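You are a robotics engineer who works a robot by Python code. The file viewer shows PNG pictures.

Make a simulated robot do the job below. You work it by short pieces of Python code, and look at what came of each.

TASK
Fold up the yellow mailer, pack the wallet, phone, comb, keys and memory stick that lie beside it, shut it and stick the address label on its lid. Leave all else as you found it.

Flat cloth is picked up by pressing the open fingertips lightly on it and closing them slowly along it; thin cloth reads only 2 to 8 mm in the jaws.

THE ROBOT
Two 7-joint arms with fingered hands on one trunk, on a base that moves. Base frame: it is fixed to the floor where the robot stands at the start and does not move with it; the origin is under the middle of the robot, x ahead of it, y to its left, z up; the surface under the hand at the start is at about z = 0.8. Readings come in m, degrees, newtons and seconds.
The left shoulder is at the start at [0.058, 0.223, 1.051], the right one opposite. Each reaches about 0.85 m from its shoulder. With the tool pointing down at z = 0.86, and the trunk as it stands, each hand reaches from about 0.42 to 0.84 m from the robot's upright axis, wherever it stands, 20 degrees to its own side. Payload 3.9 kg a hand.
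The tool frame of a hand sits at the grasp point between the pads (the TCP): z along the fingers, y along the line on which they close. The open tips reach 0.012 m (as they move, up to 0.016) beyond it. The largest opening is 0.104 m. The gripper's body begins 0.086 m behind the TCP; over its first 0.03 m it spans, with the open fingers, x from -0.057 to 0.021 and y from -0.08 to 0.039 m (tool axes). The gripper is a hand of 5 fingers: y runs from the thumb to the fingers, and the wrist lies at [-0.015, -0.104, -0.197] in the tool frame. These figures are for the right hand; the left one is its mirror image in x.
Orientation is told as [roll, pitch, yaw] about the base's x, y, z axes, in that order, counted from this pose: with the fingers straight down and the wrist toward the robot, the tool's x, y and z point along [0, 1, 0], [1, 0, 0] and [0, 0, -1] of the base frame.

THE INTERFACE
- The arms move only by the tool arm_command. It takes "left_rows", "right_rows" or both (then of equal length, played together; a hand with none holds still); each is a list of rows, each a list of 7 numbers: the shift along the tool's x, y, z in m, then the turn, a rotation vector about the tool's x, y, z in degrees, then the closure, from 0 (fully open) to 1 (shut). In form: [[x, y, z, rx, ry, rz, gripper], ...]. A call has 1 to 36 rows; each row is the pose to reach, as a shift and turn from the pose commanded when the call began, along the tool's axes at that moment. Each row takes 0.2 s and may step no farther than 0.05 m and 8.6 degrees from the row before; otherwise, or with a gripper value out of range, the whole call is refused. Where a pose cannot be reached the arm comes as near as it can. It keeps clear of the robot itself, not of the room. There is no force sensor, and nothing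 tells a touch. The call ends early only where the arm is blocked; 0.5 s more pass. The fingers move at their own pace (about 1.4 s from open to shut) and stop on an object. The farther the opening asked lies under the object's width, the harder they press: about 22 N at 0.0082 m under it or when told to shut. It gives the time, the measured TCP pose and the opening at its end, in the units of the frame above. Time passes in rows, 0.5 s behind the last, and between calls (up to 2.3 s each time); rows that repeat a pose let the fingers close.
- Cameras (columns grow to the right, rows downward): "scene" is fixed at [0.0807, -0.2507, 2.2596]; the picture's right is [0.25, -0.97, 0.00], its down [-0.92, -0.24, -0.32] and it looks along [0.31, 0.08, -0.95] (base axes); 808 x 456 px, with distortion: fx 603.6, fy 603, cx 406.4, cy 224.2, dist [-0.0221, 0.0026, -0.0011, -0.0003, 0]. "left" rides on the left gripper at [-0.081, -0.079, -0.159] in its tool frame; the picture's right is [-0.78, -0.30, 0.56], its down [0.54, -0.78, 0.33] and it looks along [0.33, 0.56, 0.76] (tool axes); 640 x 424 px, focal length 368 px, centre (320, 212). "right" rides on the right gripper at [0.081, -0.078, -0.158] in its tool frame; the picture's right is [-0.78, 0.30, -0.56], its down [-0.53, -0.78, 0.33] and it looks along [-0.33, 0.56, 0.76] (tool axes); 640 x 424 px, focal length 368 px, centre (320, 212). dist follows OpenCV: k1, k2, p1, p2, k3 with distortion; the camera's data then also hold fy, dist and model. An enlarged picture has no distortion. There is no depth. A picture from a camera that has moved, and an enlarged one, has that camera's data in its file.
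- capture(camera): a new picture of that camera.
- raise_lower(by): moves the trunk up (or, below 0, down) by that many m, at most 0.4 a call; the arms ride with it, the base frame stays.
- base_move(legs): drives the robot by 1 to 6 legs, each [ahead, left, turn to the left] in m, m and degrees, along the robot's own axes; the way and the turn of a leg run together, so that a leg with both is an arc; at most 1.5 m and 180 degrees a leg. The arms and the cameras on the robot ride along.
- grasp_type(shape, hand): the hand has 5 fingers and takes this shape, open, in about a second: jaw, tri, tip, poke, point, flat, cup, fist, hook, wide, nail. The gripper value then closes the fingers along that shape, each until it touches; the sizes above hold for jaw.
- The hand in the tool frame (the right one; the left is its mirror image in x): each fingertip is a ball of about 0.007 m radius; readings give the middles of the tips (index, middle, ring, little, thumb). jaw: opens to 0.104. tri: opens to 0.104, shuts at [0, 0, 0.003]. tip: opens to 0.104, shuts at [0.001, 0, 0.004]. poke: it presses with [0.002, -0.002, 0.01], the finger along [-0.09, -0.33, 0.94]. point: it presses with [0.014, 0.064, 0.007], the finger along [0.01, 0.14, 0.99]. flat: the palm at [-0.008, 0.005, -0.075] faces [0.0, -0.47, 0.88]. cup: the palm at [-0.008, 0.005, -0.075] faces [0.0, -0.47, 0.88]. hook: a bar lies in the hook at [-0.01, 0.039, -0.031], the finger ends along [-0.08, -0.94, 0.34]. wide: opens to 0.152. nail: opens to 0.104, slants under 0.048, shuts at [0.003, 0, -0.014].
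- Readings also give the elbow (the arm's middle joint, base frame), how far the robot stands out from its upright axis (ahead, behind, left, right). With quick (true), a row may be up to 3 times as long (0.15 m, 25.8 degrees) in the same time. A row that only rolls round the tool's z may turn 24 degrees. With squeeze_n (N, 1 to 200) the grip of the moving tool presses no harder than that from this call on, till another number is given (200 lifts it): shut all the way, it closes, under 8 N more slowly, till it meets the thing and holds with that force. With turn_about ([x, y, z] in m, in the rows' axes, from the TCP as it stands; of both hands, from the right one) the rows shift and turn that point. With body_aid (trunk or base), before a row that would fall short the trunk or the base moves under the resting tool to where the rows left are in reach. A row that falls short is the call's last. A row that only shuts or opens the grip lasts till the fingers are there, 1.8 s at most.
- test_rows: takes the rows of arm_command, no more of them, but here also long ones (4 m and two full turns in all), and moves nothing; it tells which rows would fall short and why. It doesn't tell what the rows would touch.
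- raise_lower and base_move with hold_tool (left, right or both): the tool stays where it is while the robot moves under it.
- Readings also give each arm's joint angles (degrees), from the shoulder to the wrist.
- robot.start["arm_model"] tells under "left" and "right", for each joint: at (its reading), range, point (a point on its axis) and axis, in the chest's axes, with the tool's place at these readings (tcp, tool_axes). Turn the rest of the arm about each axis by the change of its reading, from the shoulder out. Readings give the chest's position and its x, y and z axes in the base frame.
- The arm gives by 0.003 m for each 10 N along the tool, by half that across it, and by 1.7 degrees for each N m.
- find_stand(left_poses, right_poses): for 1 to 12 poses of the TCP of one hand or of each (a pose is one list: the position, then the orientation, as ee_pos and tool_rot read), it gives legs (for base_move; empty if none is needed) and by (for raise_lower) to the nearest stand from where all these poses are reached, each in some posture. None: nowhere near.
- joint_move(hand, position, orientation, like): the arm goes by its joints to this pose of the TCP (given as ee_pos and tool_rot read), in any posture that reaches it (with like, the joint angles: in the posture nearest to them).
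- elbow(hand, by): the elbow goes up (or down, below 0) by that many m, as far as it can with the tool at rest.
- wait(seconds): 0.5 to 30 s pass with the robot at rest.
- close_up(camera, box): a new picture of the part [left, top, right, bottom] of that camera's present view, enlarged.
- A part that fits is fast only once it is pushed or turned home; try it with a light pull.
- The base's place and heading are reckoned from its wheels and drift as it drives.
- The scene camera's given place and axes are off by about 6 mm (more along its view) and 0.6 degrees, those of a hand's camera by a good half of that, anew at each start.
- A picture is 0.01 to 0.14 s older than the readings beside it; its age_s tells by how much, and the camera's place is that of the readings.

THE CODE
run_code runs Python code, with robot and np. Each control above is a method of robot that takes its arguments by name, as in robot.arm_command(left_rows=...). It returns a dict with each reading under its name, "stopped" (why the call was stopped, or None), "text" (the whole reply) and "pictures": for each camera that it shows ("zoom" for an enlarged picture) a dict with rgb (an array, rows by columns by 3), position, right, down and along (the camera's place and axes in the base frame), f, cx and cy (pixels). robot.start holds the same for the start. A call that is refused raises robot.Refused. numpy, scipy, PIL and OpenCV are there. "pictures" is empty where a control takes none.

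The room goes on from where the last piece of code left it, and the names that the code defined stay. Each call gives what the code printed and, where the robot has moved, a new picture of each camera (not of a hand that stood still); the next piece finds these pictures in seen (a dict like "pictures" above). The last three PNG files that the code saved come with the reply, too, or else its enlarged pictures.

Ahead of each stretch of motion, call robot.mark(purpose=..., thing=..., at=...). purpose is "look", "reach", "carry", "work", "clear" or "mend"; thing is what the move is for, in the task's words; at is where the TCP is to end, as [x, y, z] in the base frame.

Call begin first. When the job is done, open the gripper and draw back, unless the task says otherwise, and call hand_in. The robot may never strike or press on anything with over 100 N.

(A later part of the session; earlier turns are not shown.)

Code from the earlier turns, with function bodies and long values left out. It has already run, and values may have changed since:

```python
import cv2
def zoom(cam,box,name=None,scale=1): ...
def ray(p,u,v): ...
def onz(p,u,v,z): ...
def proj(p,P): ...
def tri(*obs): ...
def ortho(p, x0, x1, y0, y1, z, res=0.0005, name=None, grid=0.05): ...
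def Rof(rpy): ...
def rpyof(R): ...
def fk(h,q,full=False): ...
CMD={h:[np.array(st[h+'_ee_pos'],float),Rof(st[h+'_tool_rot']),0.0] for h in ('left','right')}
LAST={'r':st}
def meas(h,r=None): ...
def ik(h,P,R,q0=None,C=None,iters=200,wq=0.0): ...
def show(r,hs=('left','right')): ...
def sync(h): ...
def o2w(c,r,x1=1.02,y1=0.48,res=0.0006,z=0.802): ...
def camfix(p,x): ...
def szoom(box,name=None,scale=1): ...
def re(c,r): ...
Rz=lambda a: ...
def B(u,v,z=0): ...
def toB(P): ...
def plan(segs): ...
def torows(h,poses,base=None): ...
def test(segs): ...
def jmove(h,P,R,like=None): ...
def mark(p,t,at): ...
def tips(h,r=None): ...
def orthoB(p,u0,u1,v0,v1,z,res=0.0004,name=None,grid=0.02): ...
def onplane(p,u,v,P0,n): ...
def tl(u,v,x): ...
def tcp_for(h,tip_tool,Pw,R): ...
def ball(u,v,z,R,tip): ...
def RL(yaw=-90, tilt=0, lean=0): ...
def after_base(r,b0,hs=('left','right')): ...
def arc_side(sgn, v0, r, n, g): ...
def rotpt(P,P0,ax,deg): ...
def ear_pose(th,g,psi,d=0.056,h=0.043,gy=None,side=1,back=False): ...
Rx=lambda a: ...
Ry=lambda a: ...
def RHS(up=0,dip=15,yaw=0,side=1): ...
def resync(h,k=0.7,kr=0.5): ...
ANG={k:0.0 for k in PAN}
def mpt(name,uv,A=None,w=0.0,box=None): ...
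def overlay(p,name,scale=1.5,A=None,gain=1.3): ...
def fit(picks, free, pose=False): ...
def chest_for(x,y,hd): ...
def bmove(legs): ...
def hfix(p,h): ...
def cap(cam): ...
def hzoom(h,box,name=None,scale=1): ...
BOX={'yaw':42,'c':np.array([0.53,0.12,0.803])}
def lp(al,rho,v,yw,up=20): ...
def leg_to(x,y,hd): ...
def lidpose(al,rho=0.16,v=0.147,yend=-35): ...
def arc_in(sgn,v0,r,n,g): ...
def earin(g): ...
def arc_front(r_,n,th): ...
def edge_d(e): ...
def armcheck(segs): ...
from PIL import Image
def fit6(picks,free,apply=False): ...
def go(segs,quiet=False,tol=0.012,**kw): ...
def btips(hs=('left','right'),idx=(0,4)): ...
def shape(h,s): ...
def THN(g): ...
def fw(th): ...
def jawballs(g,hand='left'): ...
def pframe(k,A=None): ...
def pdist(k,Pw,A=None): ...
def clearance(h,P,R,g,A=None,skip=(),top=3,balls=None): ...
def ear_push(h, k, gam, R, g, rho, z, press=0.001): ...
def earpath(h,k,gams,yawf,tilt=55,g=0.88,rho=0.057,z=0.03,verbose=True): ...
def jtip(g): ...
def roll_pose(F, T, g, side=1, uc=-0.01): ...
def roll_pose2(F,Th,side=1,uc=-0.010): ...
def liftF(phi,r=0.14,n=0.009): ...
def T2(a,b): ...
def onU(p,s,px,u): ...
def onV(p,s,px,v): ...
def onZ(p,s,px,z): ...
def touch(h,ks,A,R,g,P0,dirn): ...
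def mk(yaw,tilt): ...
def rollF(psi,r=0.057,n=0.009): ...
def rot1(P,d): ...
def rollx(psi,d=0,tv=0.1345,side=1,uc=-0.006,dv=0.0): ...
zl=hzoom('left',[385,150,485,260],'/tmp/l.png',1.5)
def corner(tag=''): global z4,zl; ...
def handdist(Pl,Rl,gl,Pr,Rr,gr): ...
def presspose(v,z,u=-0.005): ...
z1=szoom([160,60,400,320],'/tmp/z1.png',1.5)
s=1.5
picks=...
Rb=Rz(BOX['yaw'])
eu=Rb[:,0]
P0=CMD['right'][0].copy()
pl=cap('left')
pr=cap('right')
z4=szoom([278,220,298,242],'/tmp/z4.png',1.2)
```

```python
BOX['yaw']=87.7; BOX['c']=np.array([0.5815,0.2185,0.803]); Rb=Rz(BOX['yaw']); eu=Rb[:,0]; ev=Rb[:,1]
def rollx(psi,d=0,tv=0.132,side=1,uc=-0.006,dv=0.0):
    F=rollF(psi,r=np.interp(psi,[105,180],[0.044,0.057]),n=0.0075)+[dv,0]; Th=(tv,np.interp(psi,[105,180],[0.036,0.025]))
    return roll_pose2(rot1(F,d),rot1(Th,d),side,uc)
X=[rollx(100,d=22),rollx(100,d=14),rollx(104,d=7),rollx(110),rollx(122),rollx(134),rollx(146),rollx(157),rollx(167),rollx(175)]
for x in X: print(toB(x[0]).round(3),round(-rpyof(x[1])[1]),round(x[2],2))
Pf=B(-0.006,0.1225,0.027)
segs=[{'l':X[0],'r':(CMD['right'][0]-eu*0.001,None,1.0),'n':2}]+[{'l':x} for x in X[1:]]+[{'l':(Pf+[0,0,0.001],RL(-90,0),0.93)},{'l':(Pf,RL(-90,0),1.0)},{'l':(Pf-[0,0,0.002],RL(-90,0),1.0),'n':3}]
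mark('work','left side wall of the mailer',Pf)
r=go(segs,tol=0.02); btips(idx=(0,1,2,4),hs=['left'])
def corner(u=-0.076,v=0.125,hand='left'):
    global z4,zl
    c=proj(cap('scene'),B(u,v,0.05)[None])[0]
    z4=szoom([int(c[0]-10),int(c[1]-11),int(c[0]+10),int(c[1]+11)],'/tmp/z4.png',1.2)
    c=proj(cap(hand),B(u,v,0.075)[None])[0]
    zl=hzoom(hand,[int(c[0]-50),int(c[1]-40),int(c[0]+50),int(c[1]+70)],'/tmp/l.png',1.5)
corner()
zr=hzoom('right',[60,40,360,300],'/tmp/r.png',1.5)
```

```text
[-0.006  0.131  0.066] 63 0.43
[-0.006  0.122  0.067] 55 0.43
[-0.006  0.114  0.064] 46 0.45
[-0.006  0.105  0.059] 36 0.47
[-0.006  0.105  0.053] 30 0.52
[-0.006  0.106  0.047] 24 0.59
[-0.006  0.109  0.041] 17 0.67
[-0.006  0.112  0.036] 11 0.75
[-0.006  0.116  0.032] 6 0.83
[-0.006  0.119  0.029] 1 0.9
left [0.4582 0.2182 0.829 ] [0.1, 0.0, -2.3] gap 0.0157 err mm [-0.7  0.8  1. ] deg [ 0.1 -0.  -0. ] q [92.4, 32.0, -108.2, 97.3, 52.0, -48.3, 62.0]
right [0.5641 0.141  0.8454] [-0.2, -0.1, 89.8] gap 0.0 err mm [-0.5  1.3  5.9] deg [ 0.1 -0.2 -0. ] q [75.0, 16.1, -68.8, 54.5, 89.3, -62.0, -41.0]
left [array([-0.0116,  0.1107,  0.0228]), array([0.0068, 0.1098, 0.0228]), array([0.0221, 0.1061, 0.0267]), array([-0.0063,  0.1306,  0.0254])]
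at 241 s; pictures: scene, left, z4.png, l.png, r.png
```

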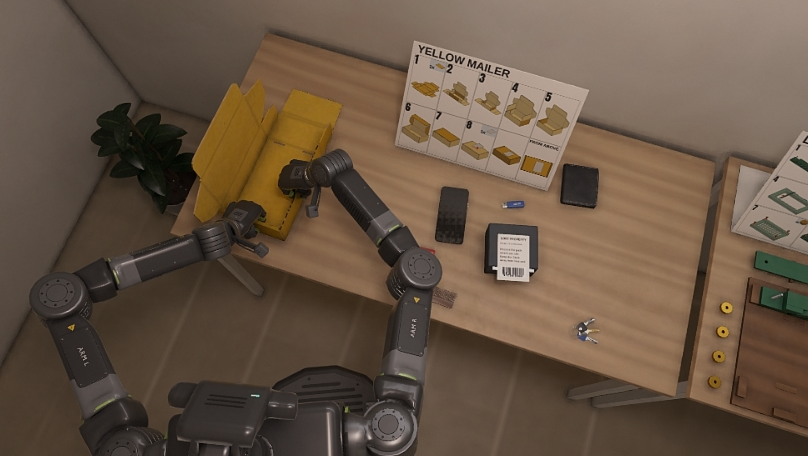

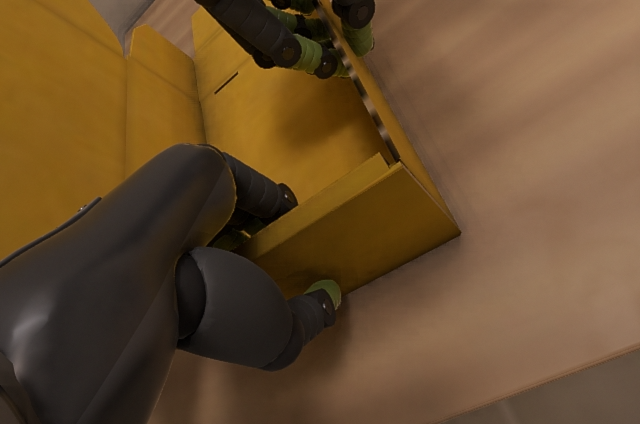

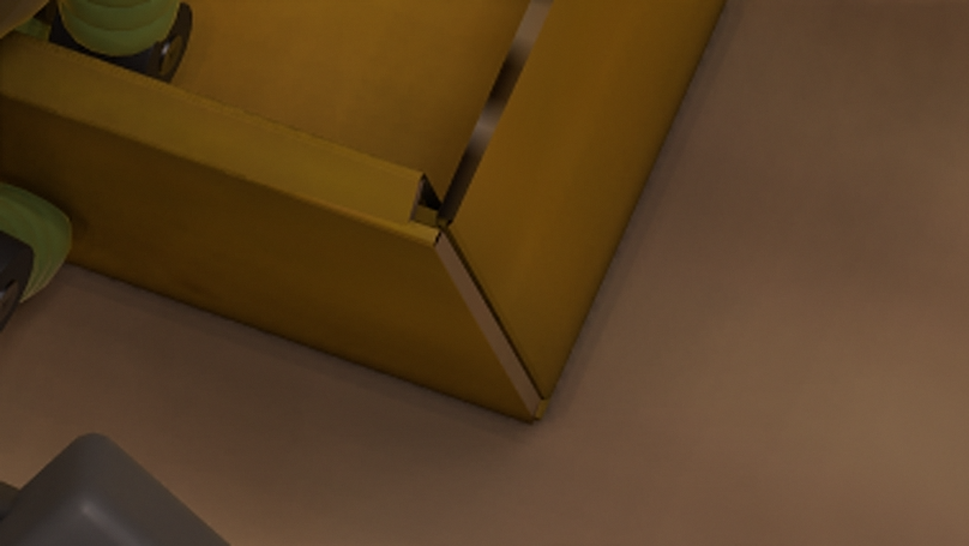

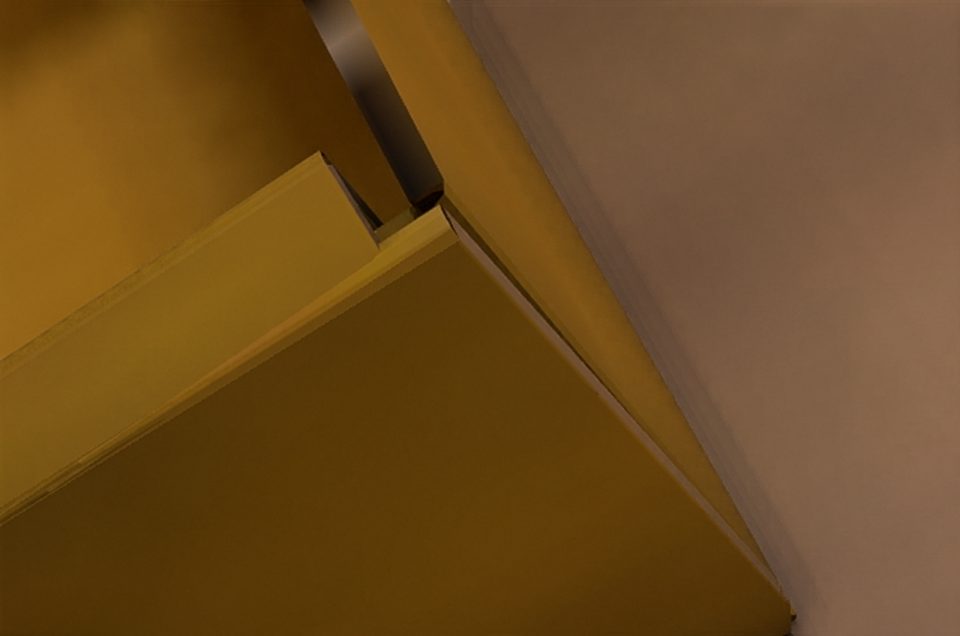

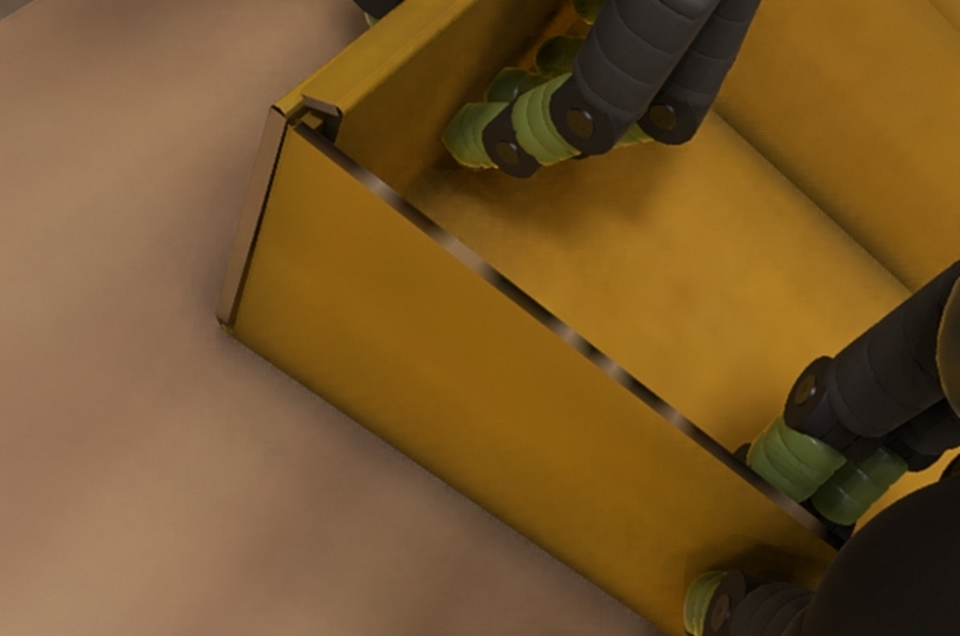

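```python
s=1.5;t=1.2
print('h2',T2((zl,s,(380,251)),(z4,t,(411,219))),T2((zl,s,(380,251)),(zr,s,(305,96))))
print('h3',T2((zl,s,(322,152)),(z4,t,(421,174))),T2((zl,s,(322,152)),(zr,s,(343,109))))
print('walltop',T2((zl,s,(459,236)),(z4,t,(435,246))),T2((zl,s,(459,236)),(zr,s,(272,107))))
print('base',T2((zr,s,(217,320)),(z4,t,(533,421))))
def bright(p,name,scale=1.5,g=2.0): Image.fromarray(np.clip(cv2.resize(p['rgb'],None,fx=scale,fy=scale,interpolation=cv2.INTER_CUBIC).astype(float)*g,0,255).astype(np.uint8)).save(name)
zr2=hzoom('right',[150,0,330,140],None,1.5); bright(zr2,'/tmp/r.png',1.5,1.8)
z2=szoom([205,190,245,225],None,1.3); bright(z2,'/tmp/z2.png',1.3,1.6)
```

```text
h2 (array([-0.0719,  0.1282,  0.0841]), array([ 0.4, -0. , -0.3, -0.2])) (array([-0.0702,  0.1242,  0.0797]), array([-0.9, -0.1, -0.7,  0.4]))
h3 (array([-0.0723,  0.1232,  0.0883]), array([ 0.2, -0. , -0.2, -0.1])) (array([-0.0707,  0.1186,  0.0835]), array([-0.8, -0.1, -0.6,  0.4]))
walltop (array([-0.0762,  0.1307,  0.0844]), array([ 0.5, -0. , -0.4, -0.4])) (array([-0.0746,  0.1262,  0.0791]), array([-0.7, -0.1, -0.6,  0.3]))
base (array([-0.071 ,  0.1275, -0.0038]), array([-0.9,  0.7, -1.1, -0.9]))
at 241 s; pictures: r.png, z2.png
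```

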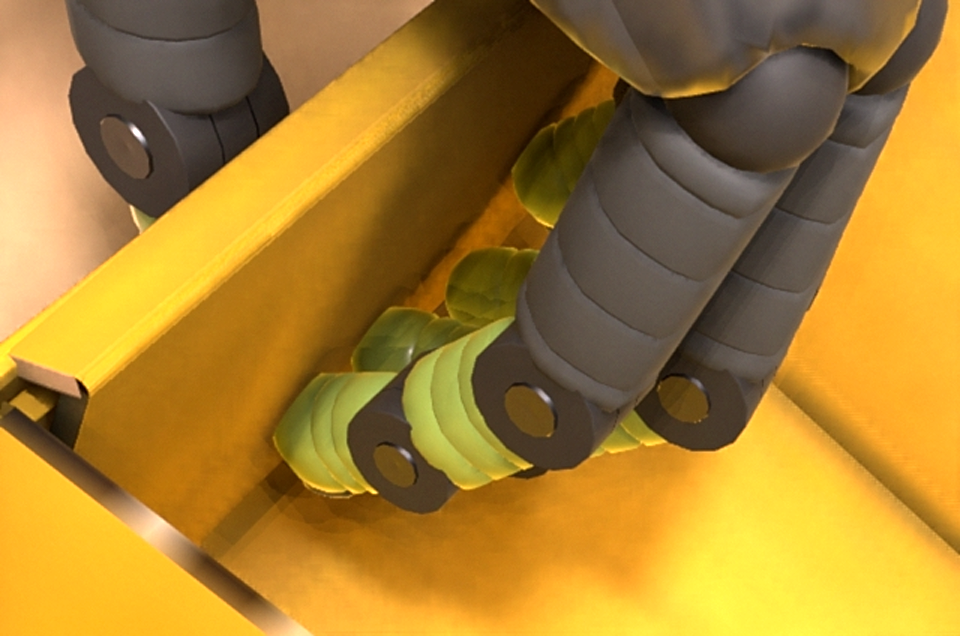

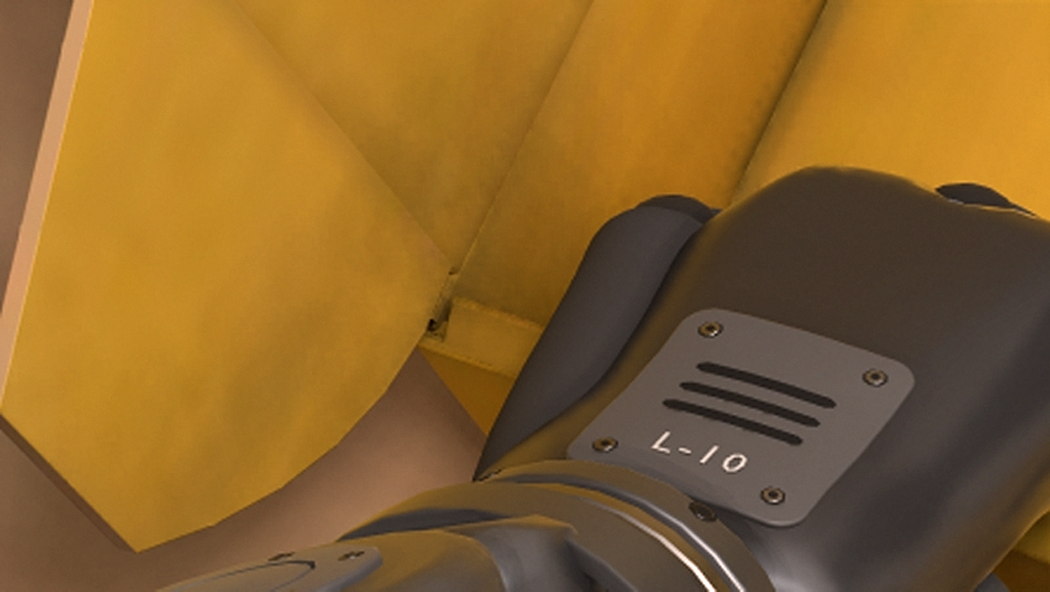

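```python
r=go([{'l':(CMD['left'][0]-[0,0,0.008],None,1.0),'n':4}],tol=0.02); btips(idx=(0,1,2,4),hs=['left'])
corner()
zr2=hzoom('right',[150,0,330,140],None,1.5); bright(zr2,'/tmp/r.png',1.5,1.8)
```

```text
left [0.4581 0.2181 0.8278] [-0.2, -0.4, -2.4] gap 0.0136 err mm [-0.8  0.7  7.8] deg [-0.2 -0.4 -0.1] q [92.0, 31.8, -108.0, 96.8, 51.7, -47.9, 61.9]
left [array([-0.0113,  0.1117,  0.0216]), array([0.0054, 0.1108, 0.0218]), array([0.0215, 0.1094, 0.0242]), array([-0.0064,  0.1307,  0.0242])]
at 243 s; pictures: scene, z4.png, l.png, r.png
```

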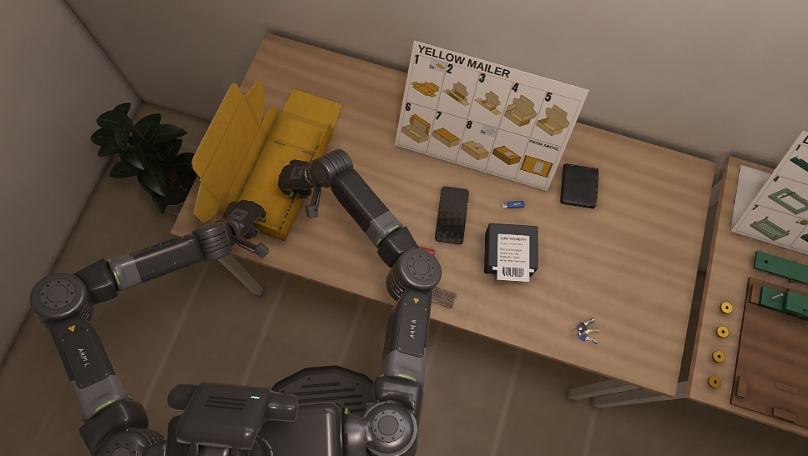

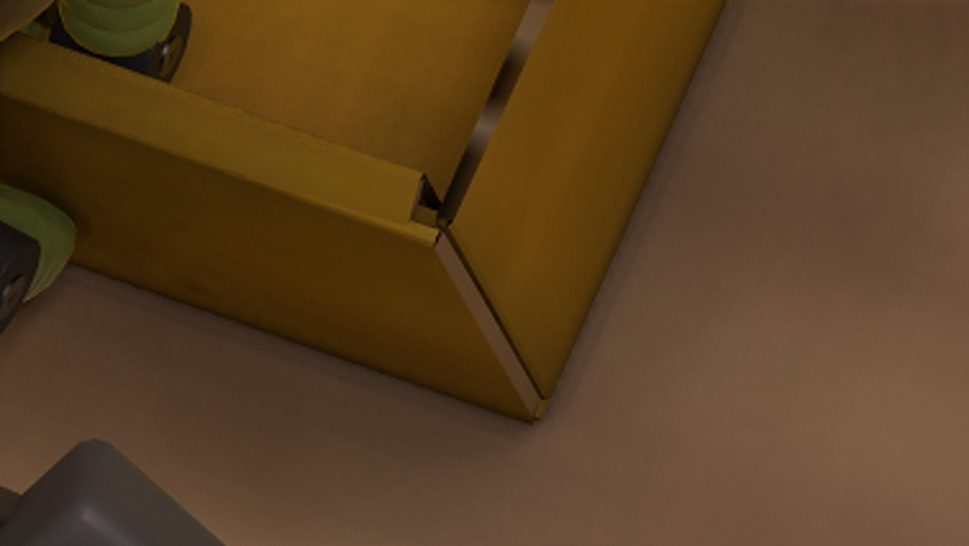

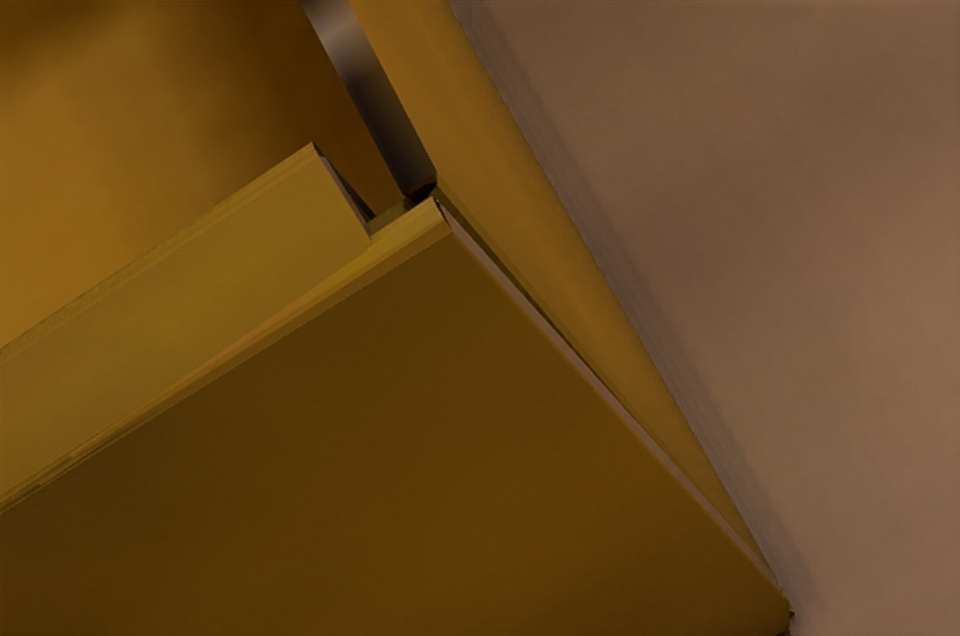

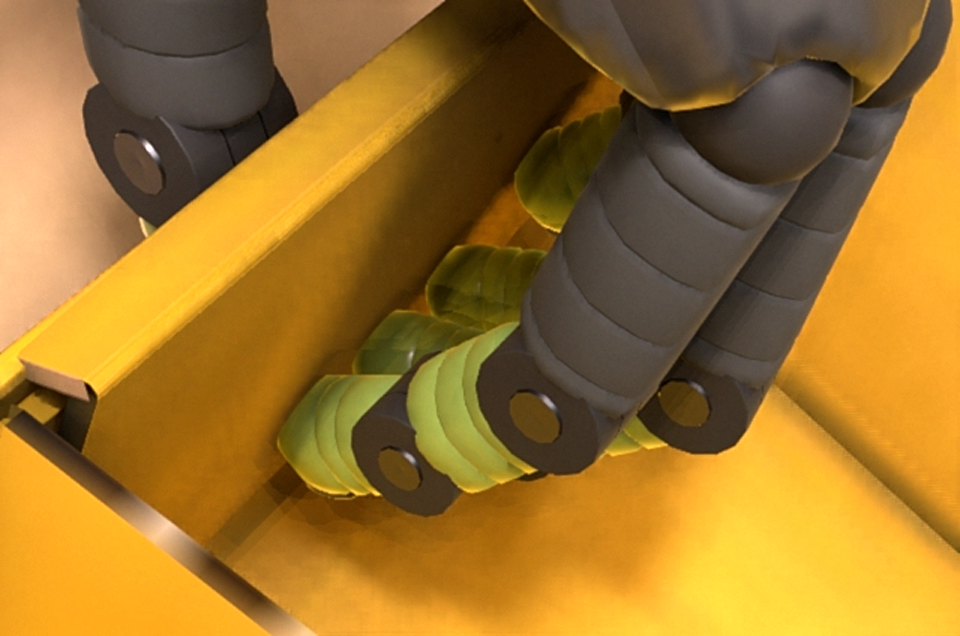

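```python
r=go([{'l':(B(-0.006,0.1225,0.0255),None,1.0),'n':2},{'l':(B(-0.006,0.1215,0.0255),None,0.75),'n':3}],tol=0.02); btips(idx=(0,1,2,4),hs=['left'])
corner()
zr2=hzoom('right',[150,0,330,140],None,1.5); bright(zr2,'/tmp/r.png',1.5,1.8)
```

```text
left [0.4602 0.2179 0.8287] [0.0, 0.1, -2.3] gap 0.0263 err mm [0.3 0.5 0.2] deg [ 0.   0.1 -0. ] q [92.1, 31.7, -107.9, 96.8, 52.1, -48.5, 61.7]
left [array([-0.0109,  0.1001,  0.0217]), array([0.0057, 0.1006, 0.0217]), array([0.0212, 0.1   , 0.0255]), array([-0.0054,  0.1423,  0.0228])]
at 245 s; pictures: scene, left, z4.png, l.png, r.png
```

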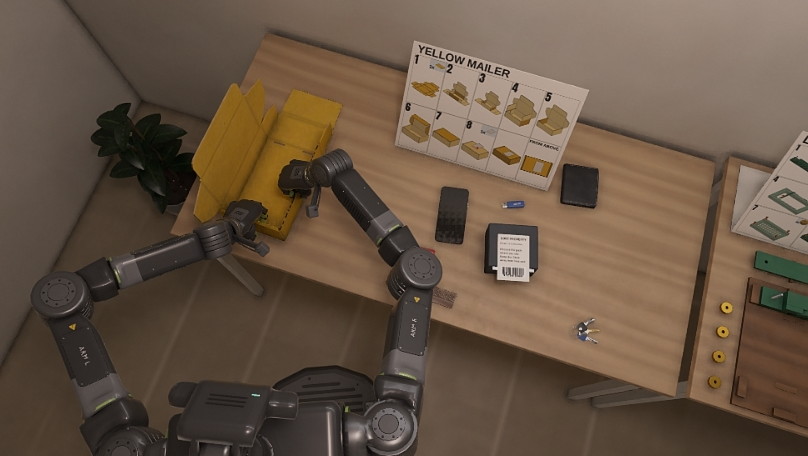

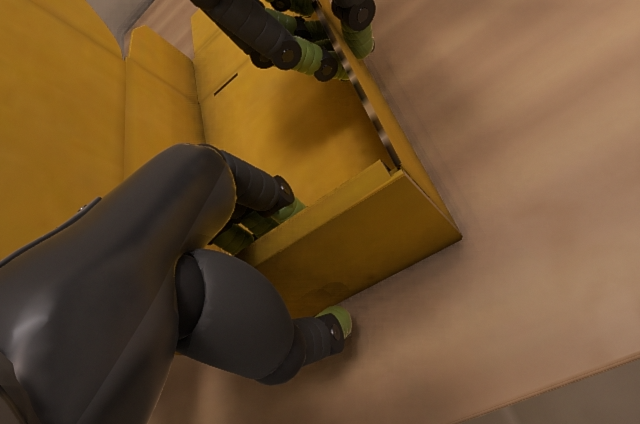

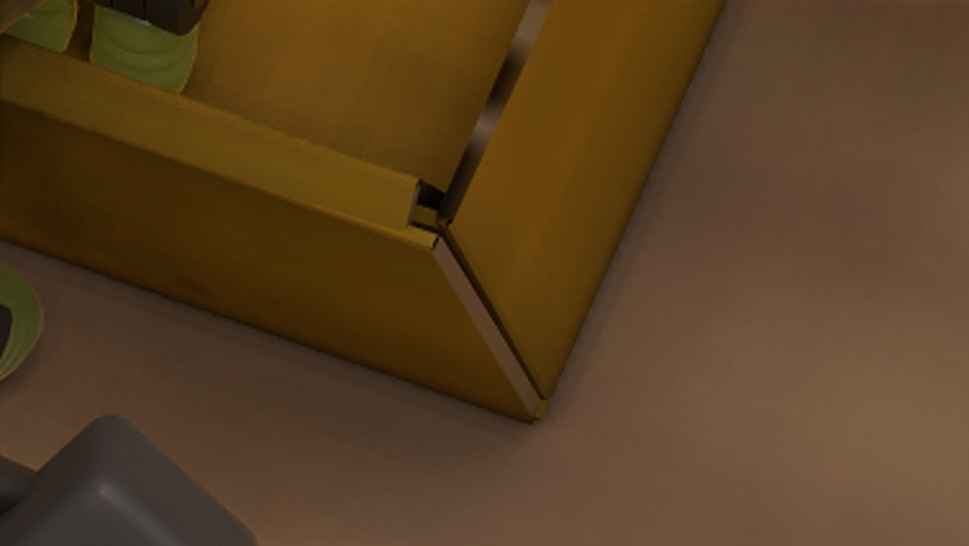

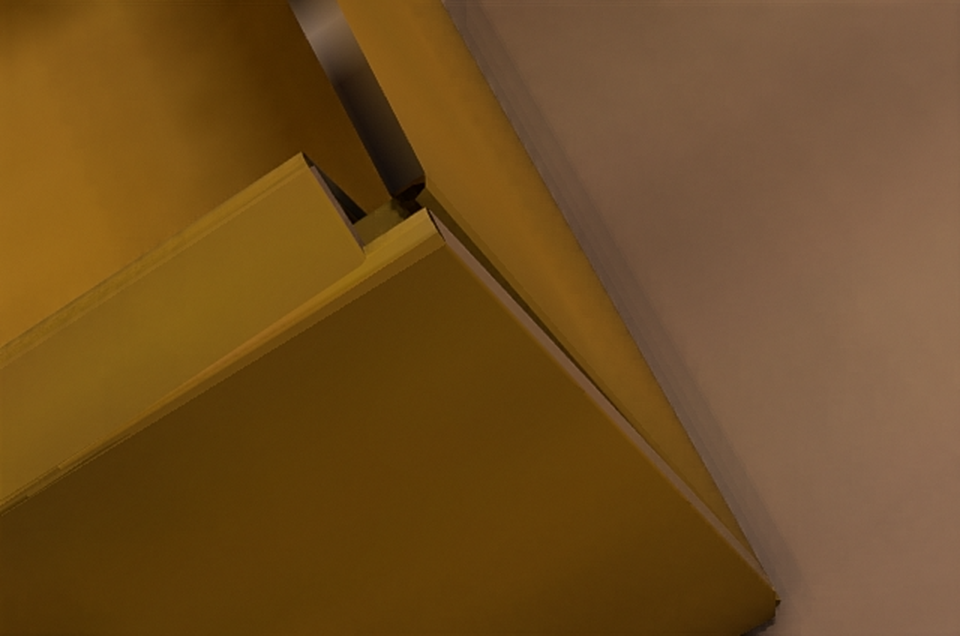

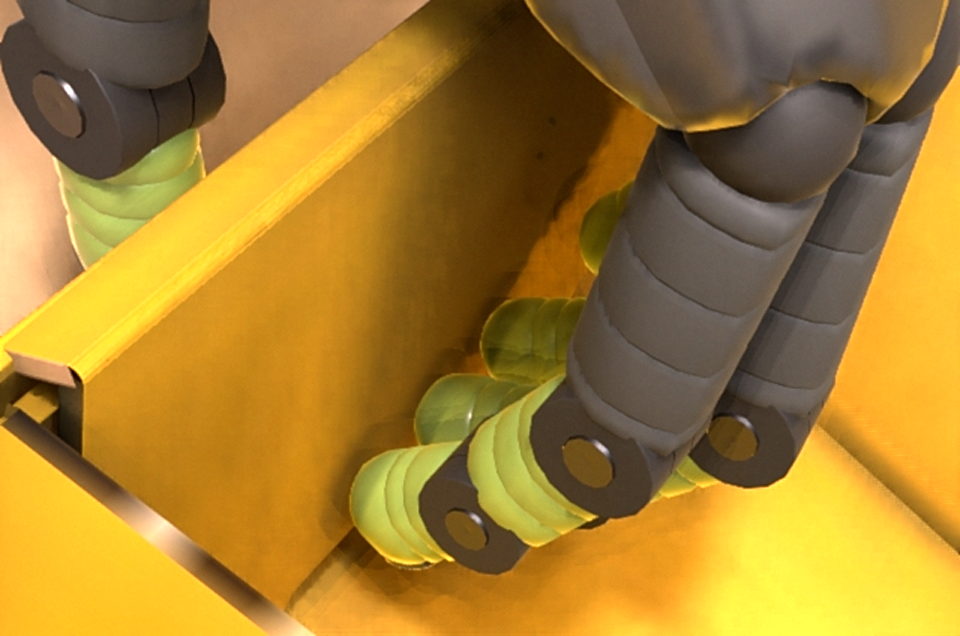

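```python
zr3=hzoom('right',[115,62,175,108],None,1.5); bright(zr3,'/tmp/r.png',1.5,1.8)
O=B(-0.0745,0.125,0.081)
for d in ([0,0,0],[0,-0.007,0],[0,0,0.007],[0.007,0,0]):
    print(d,proj(zr3,(O+Rb@np.array(d))[None])[0]*1.5)
zc=szoom([530,90,585,140],None,1.4); bright(zc,'/tmp/c5.png',1.4,1.5)
zc=szoom([480,80,545,130],None,1.4); bright(zc,'/tmp/c4.png',1.4,1.5)
```

```text
[0, 0, 0] [332.8542 279.7655]
[0, -0.007, 0] [583.4604 463.4393]
[0, 0, 0.007] [383.0047 106.5035]
[0.007, 0, 0] [497.257 130.944]
at 245 s; pictures: r.png, c5.png, c4.png
```

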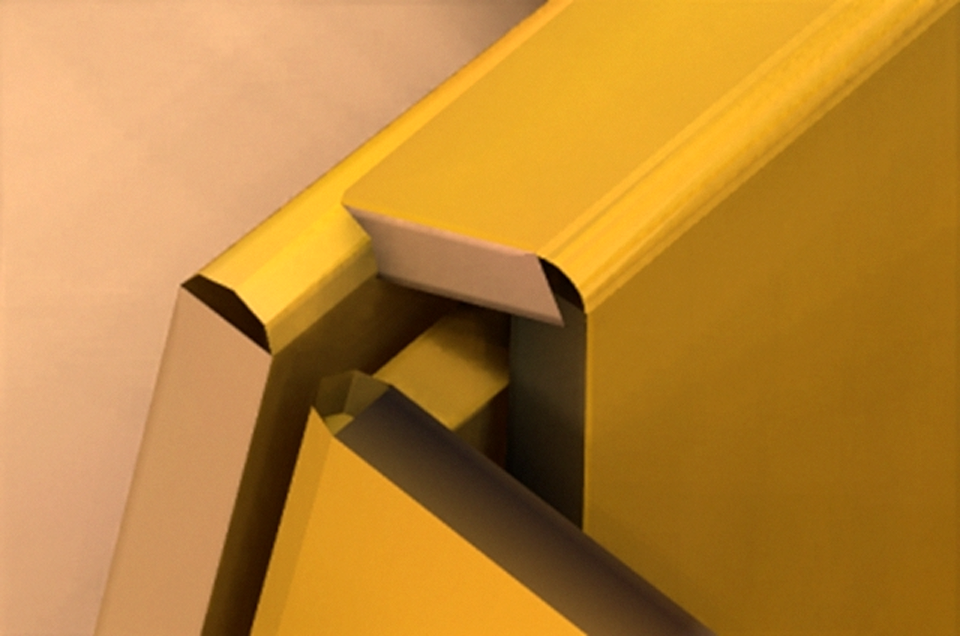

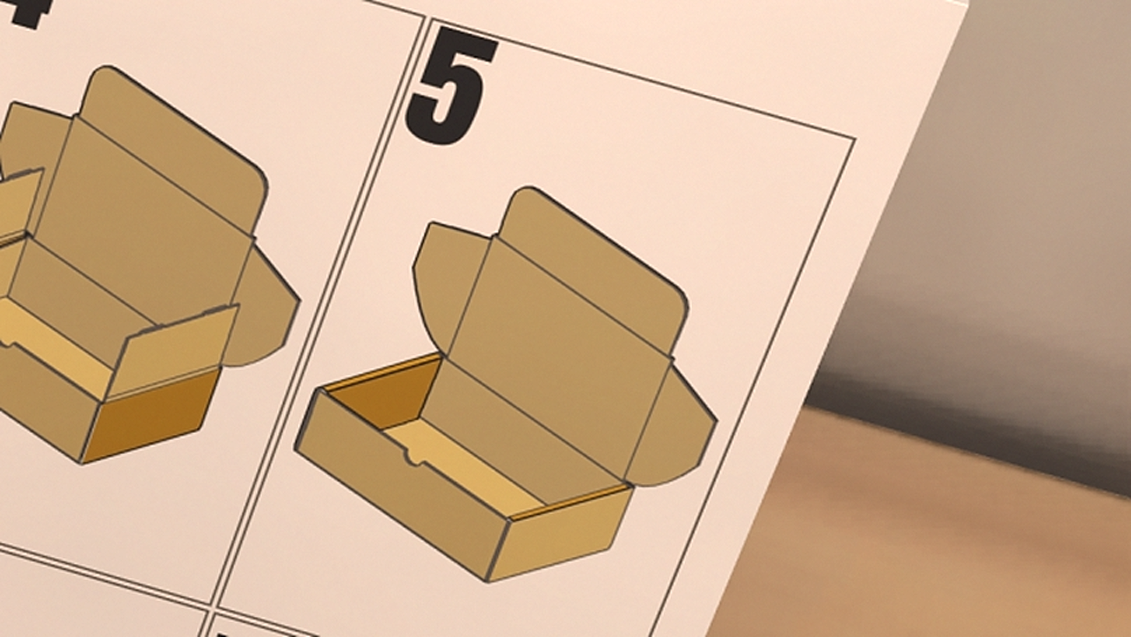

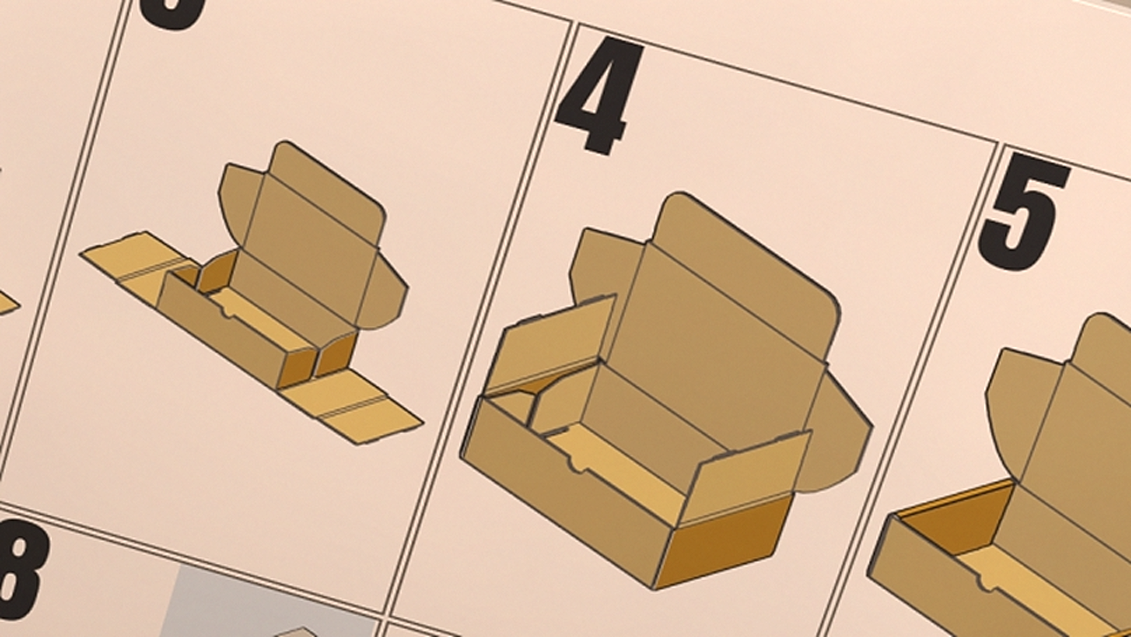

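```python
BOX['c']=BOX['c']+eu*0.003
print(onZ(z4,1.2,(533,421),0.0))
Rq=RL(0,-16); gq=0.25
FR=np.array([-0.0025,0.046,0.004])
def rpress(z,u=-0.056,v=0.1215): return ball(u,v,z,Rq,FR)
ANG.update(outL=90,stL=59,inL=121,front=90)
Pl=B(0.012,0.1228,0.023)
s1=[{'l':(Pl,RL(-90,0),0.8),'n':2},{'l':(Pl,RL(-90,0),1.0),'n':4}]
s2=[{'r':(B(-0.0805,0.015,0.046),None,0.7),'n':3},{'r':(B(-0.082,0.03,0.11),RL(0,-4),0.55),'v':0.035},{'r':(rpress(0.108),Rq,gq),'v':0.035}]
o=plan(s1+s2)
print([handdist(*a,*b) for a,b in zip(o['left'],o['right'])][-4:],handdist(Pl,RL(-90,0),0.95,rpress(0.085),Rq,gq)); print([(clearance('right',*x,top=1)[0]) for x in o['right'][8:]],clearance('left',Pl,RL(-90,0),0.95,skip=('outL','inL','eFL','eBL')))
test(s1+s2+[{'r':(rpress(0.07),Rq,gq)}])
```

```text
[-0.0764  0.129   0.    ]
[(np.float64(63.9), 'b', 'd0'), (np.float64(42.5), 'b', 'd0'), (np.float64(31.0), 'b', 'd0'), (np.float64(32.5), 'b', 'd1')] (np.float64(30.8), 'b', 'p1')
[(12.6, 'front', 't0'), (15.7, 'front', 't0'), (28.7, 'front', 't1'), (29.3, 'front', 't1'), (23.5, 'inL', 't0'), (16.6, 'inL', 't1')] [(6.1, 'flL', 'b'), (7.4, 'stL', 'm1'), (10.2, 'base', 't1')]
15 rows: every row is in reach
left fingertips at the last pose, as now bent (base frame): [[0.48, 0.233, 0.821], [0.48, 0.25, 0.821], [0.481, 0.266, 0.824], [0.484, 0.281, 0.837], [0.438, 0.24, 0.822]]
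right fingertips at the last pose, as now bent (base frame): [[0.447, 0.132, 0.887], [0.464, 0.13, 0.887], [0.48, 0.13, 0.89], [0.495, 0.133, 0.903], [0.452, 0.121, 0.891]]
at 245 s; pictures: scene
```

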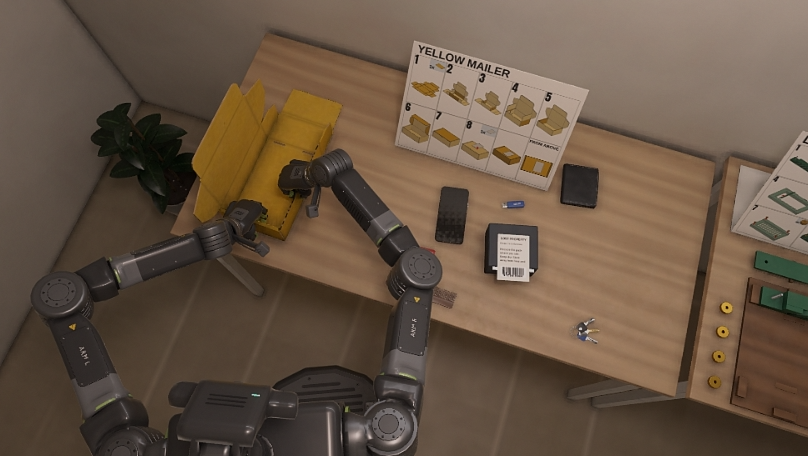

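```python
BOX['c']=BOX['c']+eu*0.0025
Pl=B(0.001,0.1215,0.023)
s1=[{'l':(Pl,RL(-90,0),0.8),'n':2},{'l':(Pl,RL(-90,0),1.0),'n':5}]
mark('work','left side wall of the mailer',Pl)
go(s1); btips(idx=(0,1,2,4),hs=['left'])
def rpress(z,u=-0.056,v=0.121): return ball(u,v,z,Rq,FR)
Pr0=meas('right')[0]
s2=[{'r':(Pr0+[0,0,0.001],None,0.7),'n':4},{'r':(B(-0.083,0.03,0.11),RL(0,-4),0.5),'v':0.035},{'r':(rpress(0.106),Rq,gq),'v':0.035},{'r':(rpress(0.10),Rq,gq)}]
mark('reach','top edge of the left side wall',rpress(0.09))
go(s2); btips(idx=(0,1,2,4)); 
corner()
pr=cap('right'); Image.fromarray(pr['rgb']).save('/tmp/r.png')
```

```text
left [0.4603 0.2317 0.8238] [-0.1, 0.1, -2.5] gap 0.0121 err mm [-0.1  1.8 -2.2] deg [-0.1  0.1 -0.2] q [91.8, 33.2, -108.0, 96.1, 52.8, -47.0, 59.6]
left [array([-0.0021,  0.1108,  0.0174]), array([0.0138, 0.1096, 0.0182]), array([0.0303, 0.1075, 0.0201]), array([0.0025, 0.1283, 0.02  ])]
right [0.4526 0.1318 0.9189] [-0.2, 15.8, 87.4] gap 0.0785 err mm [-1.7  1.9 -0.6] deg [ 0.2 -0.2 -0.2] q [84.7, 18.4, -76.0, 81.7, 81.7, -78.5, -6.5]
left [array([-0.0029,  0.1094,  0.0176]), array([0.0149, 0.1092, 0.0185]), array([0.0305, 0.1087, 0.0216]), array([0.0029, 0.128 , 0.0199])]
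right [array([-0.0541,  0.1311,  0.0997]), array([-0.0536,  0.1137,  0.0995]), array([-0.054 ,  0.0976,  0.1036]), array([-0.1436,  0.1261,  0.1254])]
at 250 s; pictures: scene, right, left, z4.png, l.png, r.png
```

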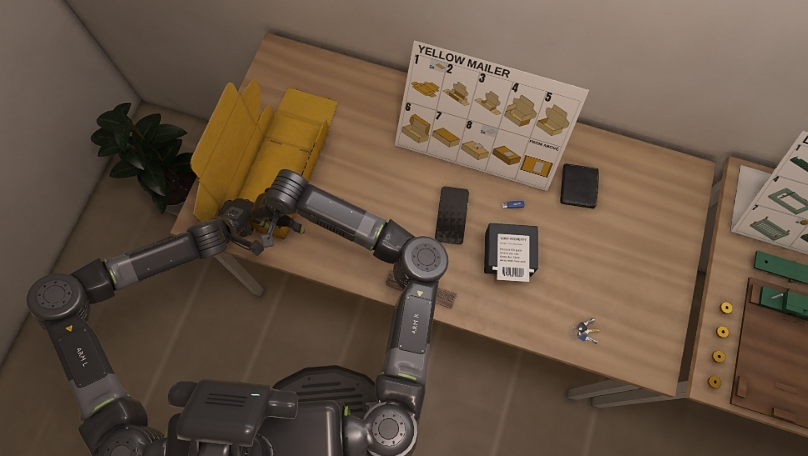

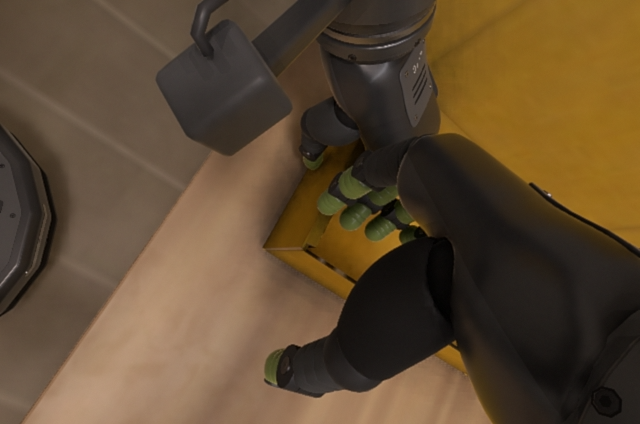

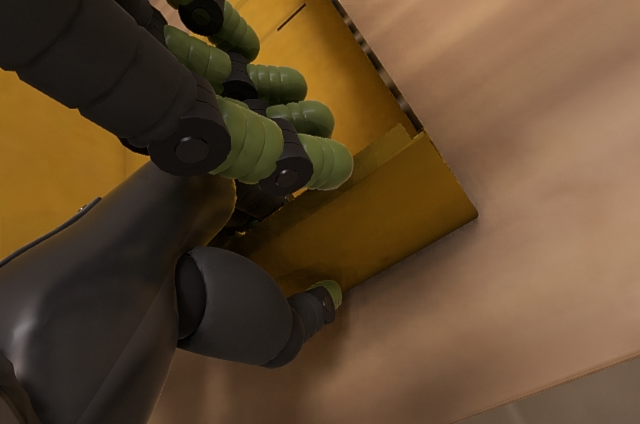

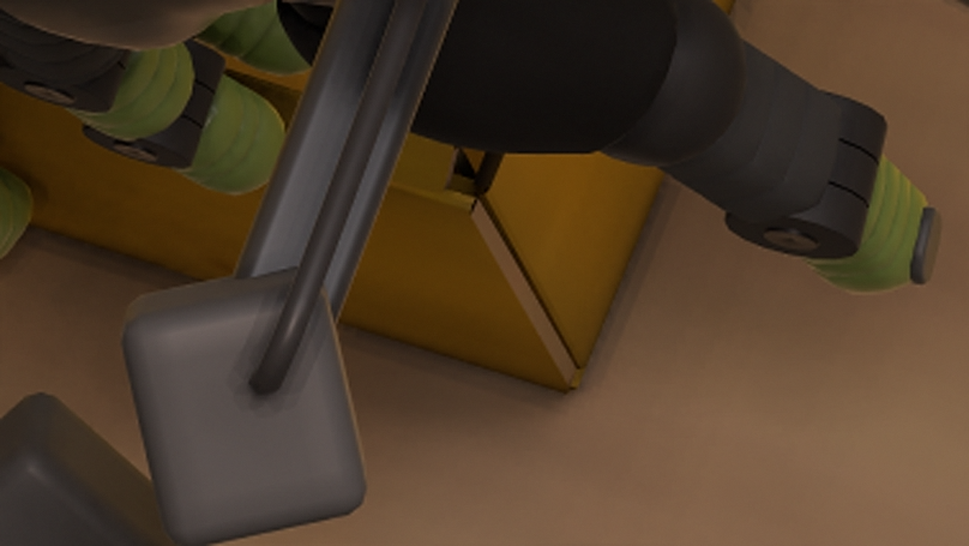

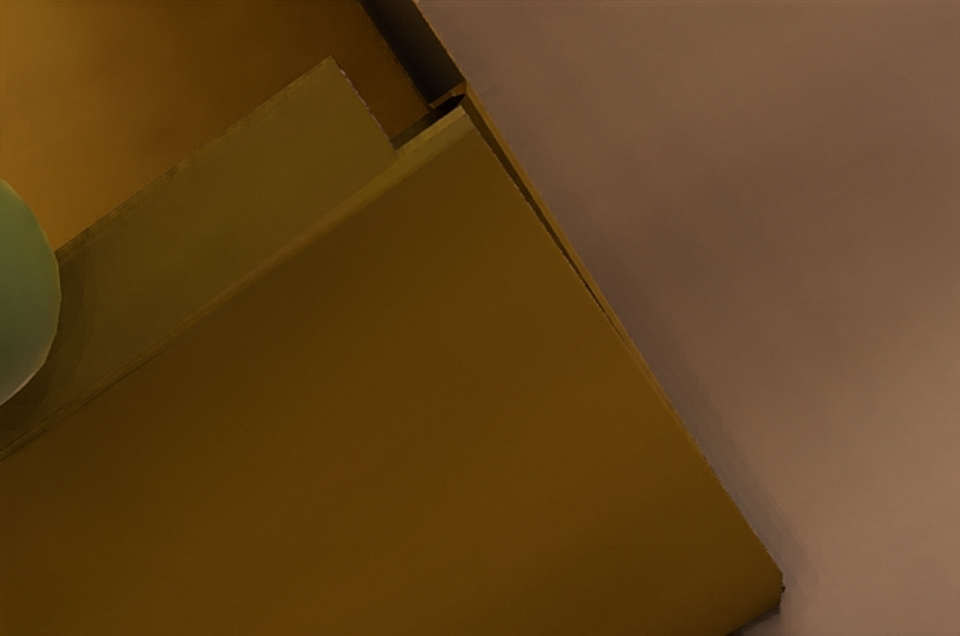

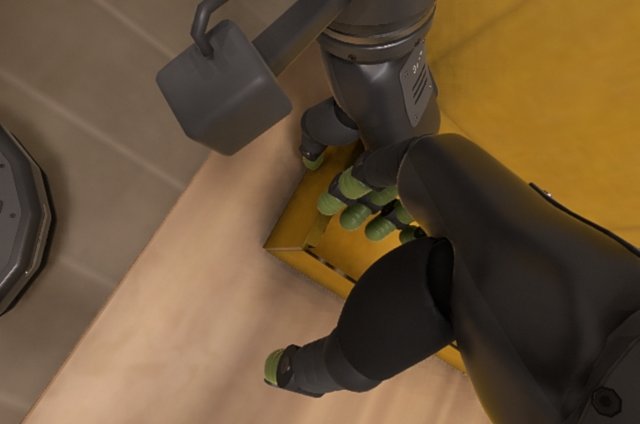

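```python
zr=hzoom('right',[255,170,385,280],None,1.5); bright(zr,'/tmp/r.png',1.5,2.0)
T=tips('right'); print(proj(zr,T[:2])*1.5)
for v in (0.115,0.12,0.125): print(v,(proj(zr,np.array([B(-0.0767,v,0.085),B(-0.055,v,0.085)]))*1.5).round())
```

```text
[[491.558  206.9616]
 [620.1504 291.3203]]
0.115 [[453. 478.]
 [539. 307.]]
0.12 [[417. 454.]
 [504. 283.]]
0.125 [[380. 431.]
 [469. 259.]]
at 250 s; pictures: r.png
```

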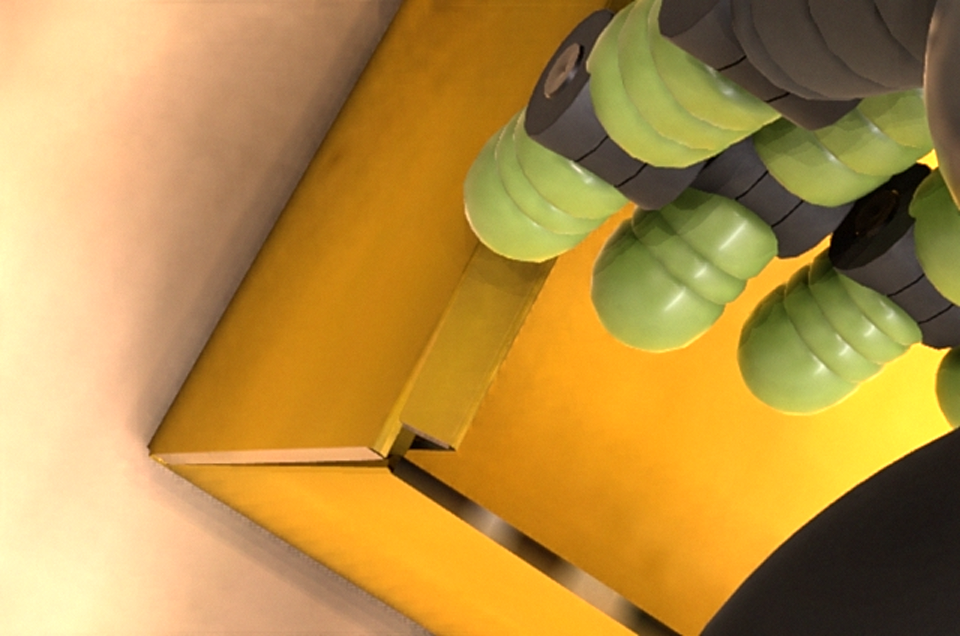

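```python
resync('right',0.9)
FR=np.array([0.006,0.046,0.0045])
def rpress(z,u=-0.056,v=0.1213): return ball(u,v,z,Rq,FR)
mark('work','top edge of the left side wall',rpress(0.09))
go([{'r':(rpress(0.098),Rq,gq)},{'r':(rpress(0.079),Rq,gq),'n':5}],tol=0.025); btips(idx=(0,1,2,4)); print(LAST['r']['right_fingertips'])
zr=hzoom('right',[255,170,385,280],None,1.5); bright(zr,'/tmp/r.png',1.5,2.0)
zl=hzoom('left',[340,90,460,200],None,1.5); bright(zl,'/tmp/l.png',1.5,2.0)
```

```text
right [0.4622 0.1308 0.9059] [0.2, 15.0, 88.1] gap 0.0781 err mm [-0.3  1.1  6.9] deg [1.  0.2 0.3] q [84.4, 18.9, -77.2, 79.7, 83.0, -76.0, -9.4]
left [array([-0.003 ,  0.1098,  0.0176]), array([0.0148, 0.1096, 0.0185]), array([0.0306, 0.1089, 0.0213]), array([0.0028, 0.1284, 0.0199])]
right [array([-0.0553,  0.1212,  0.0878]), array([-0.0538,  0.1046,  0.087 ]), array([-0.0524,  0.0872,  0.091 ]), array([-0.1443,  0.116 ,  0.1117])]
[[0.0052, 0.0451, 0.0036], [-0.0114, 0.0466, 0.0039], [-0.0288, 0.0469, -0.0003], [-0.0427, 0.0469, -0.0137], [0.0006, -0.0471, 0.0035]]
at 251 s; pictures: scene, right, r.png, l.png
```

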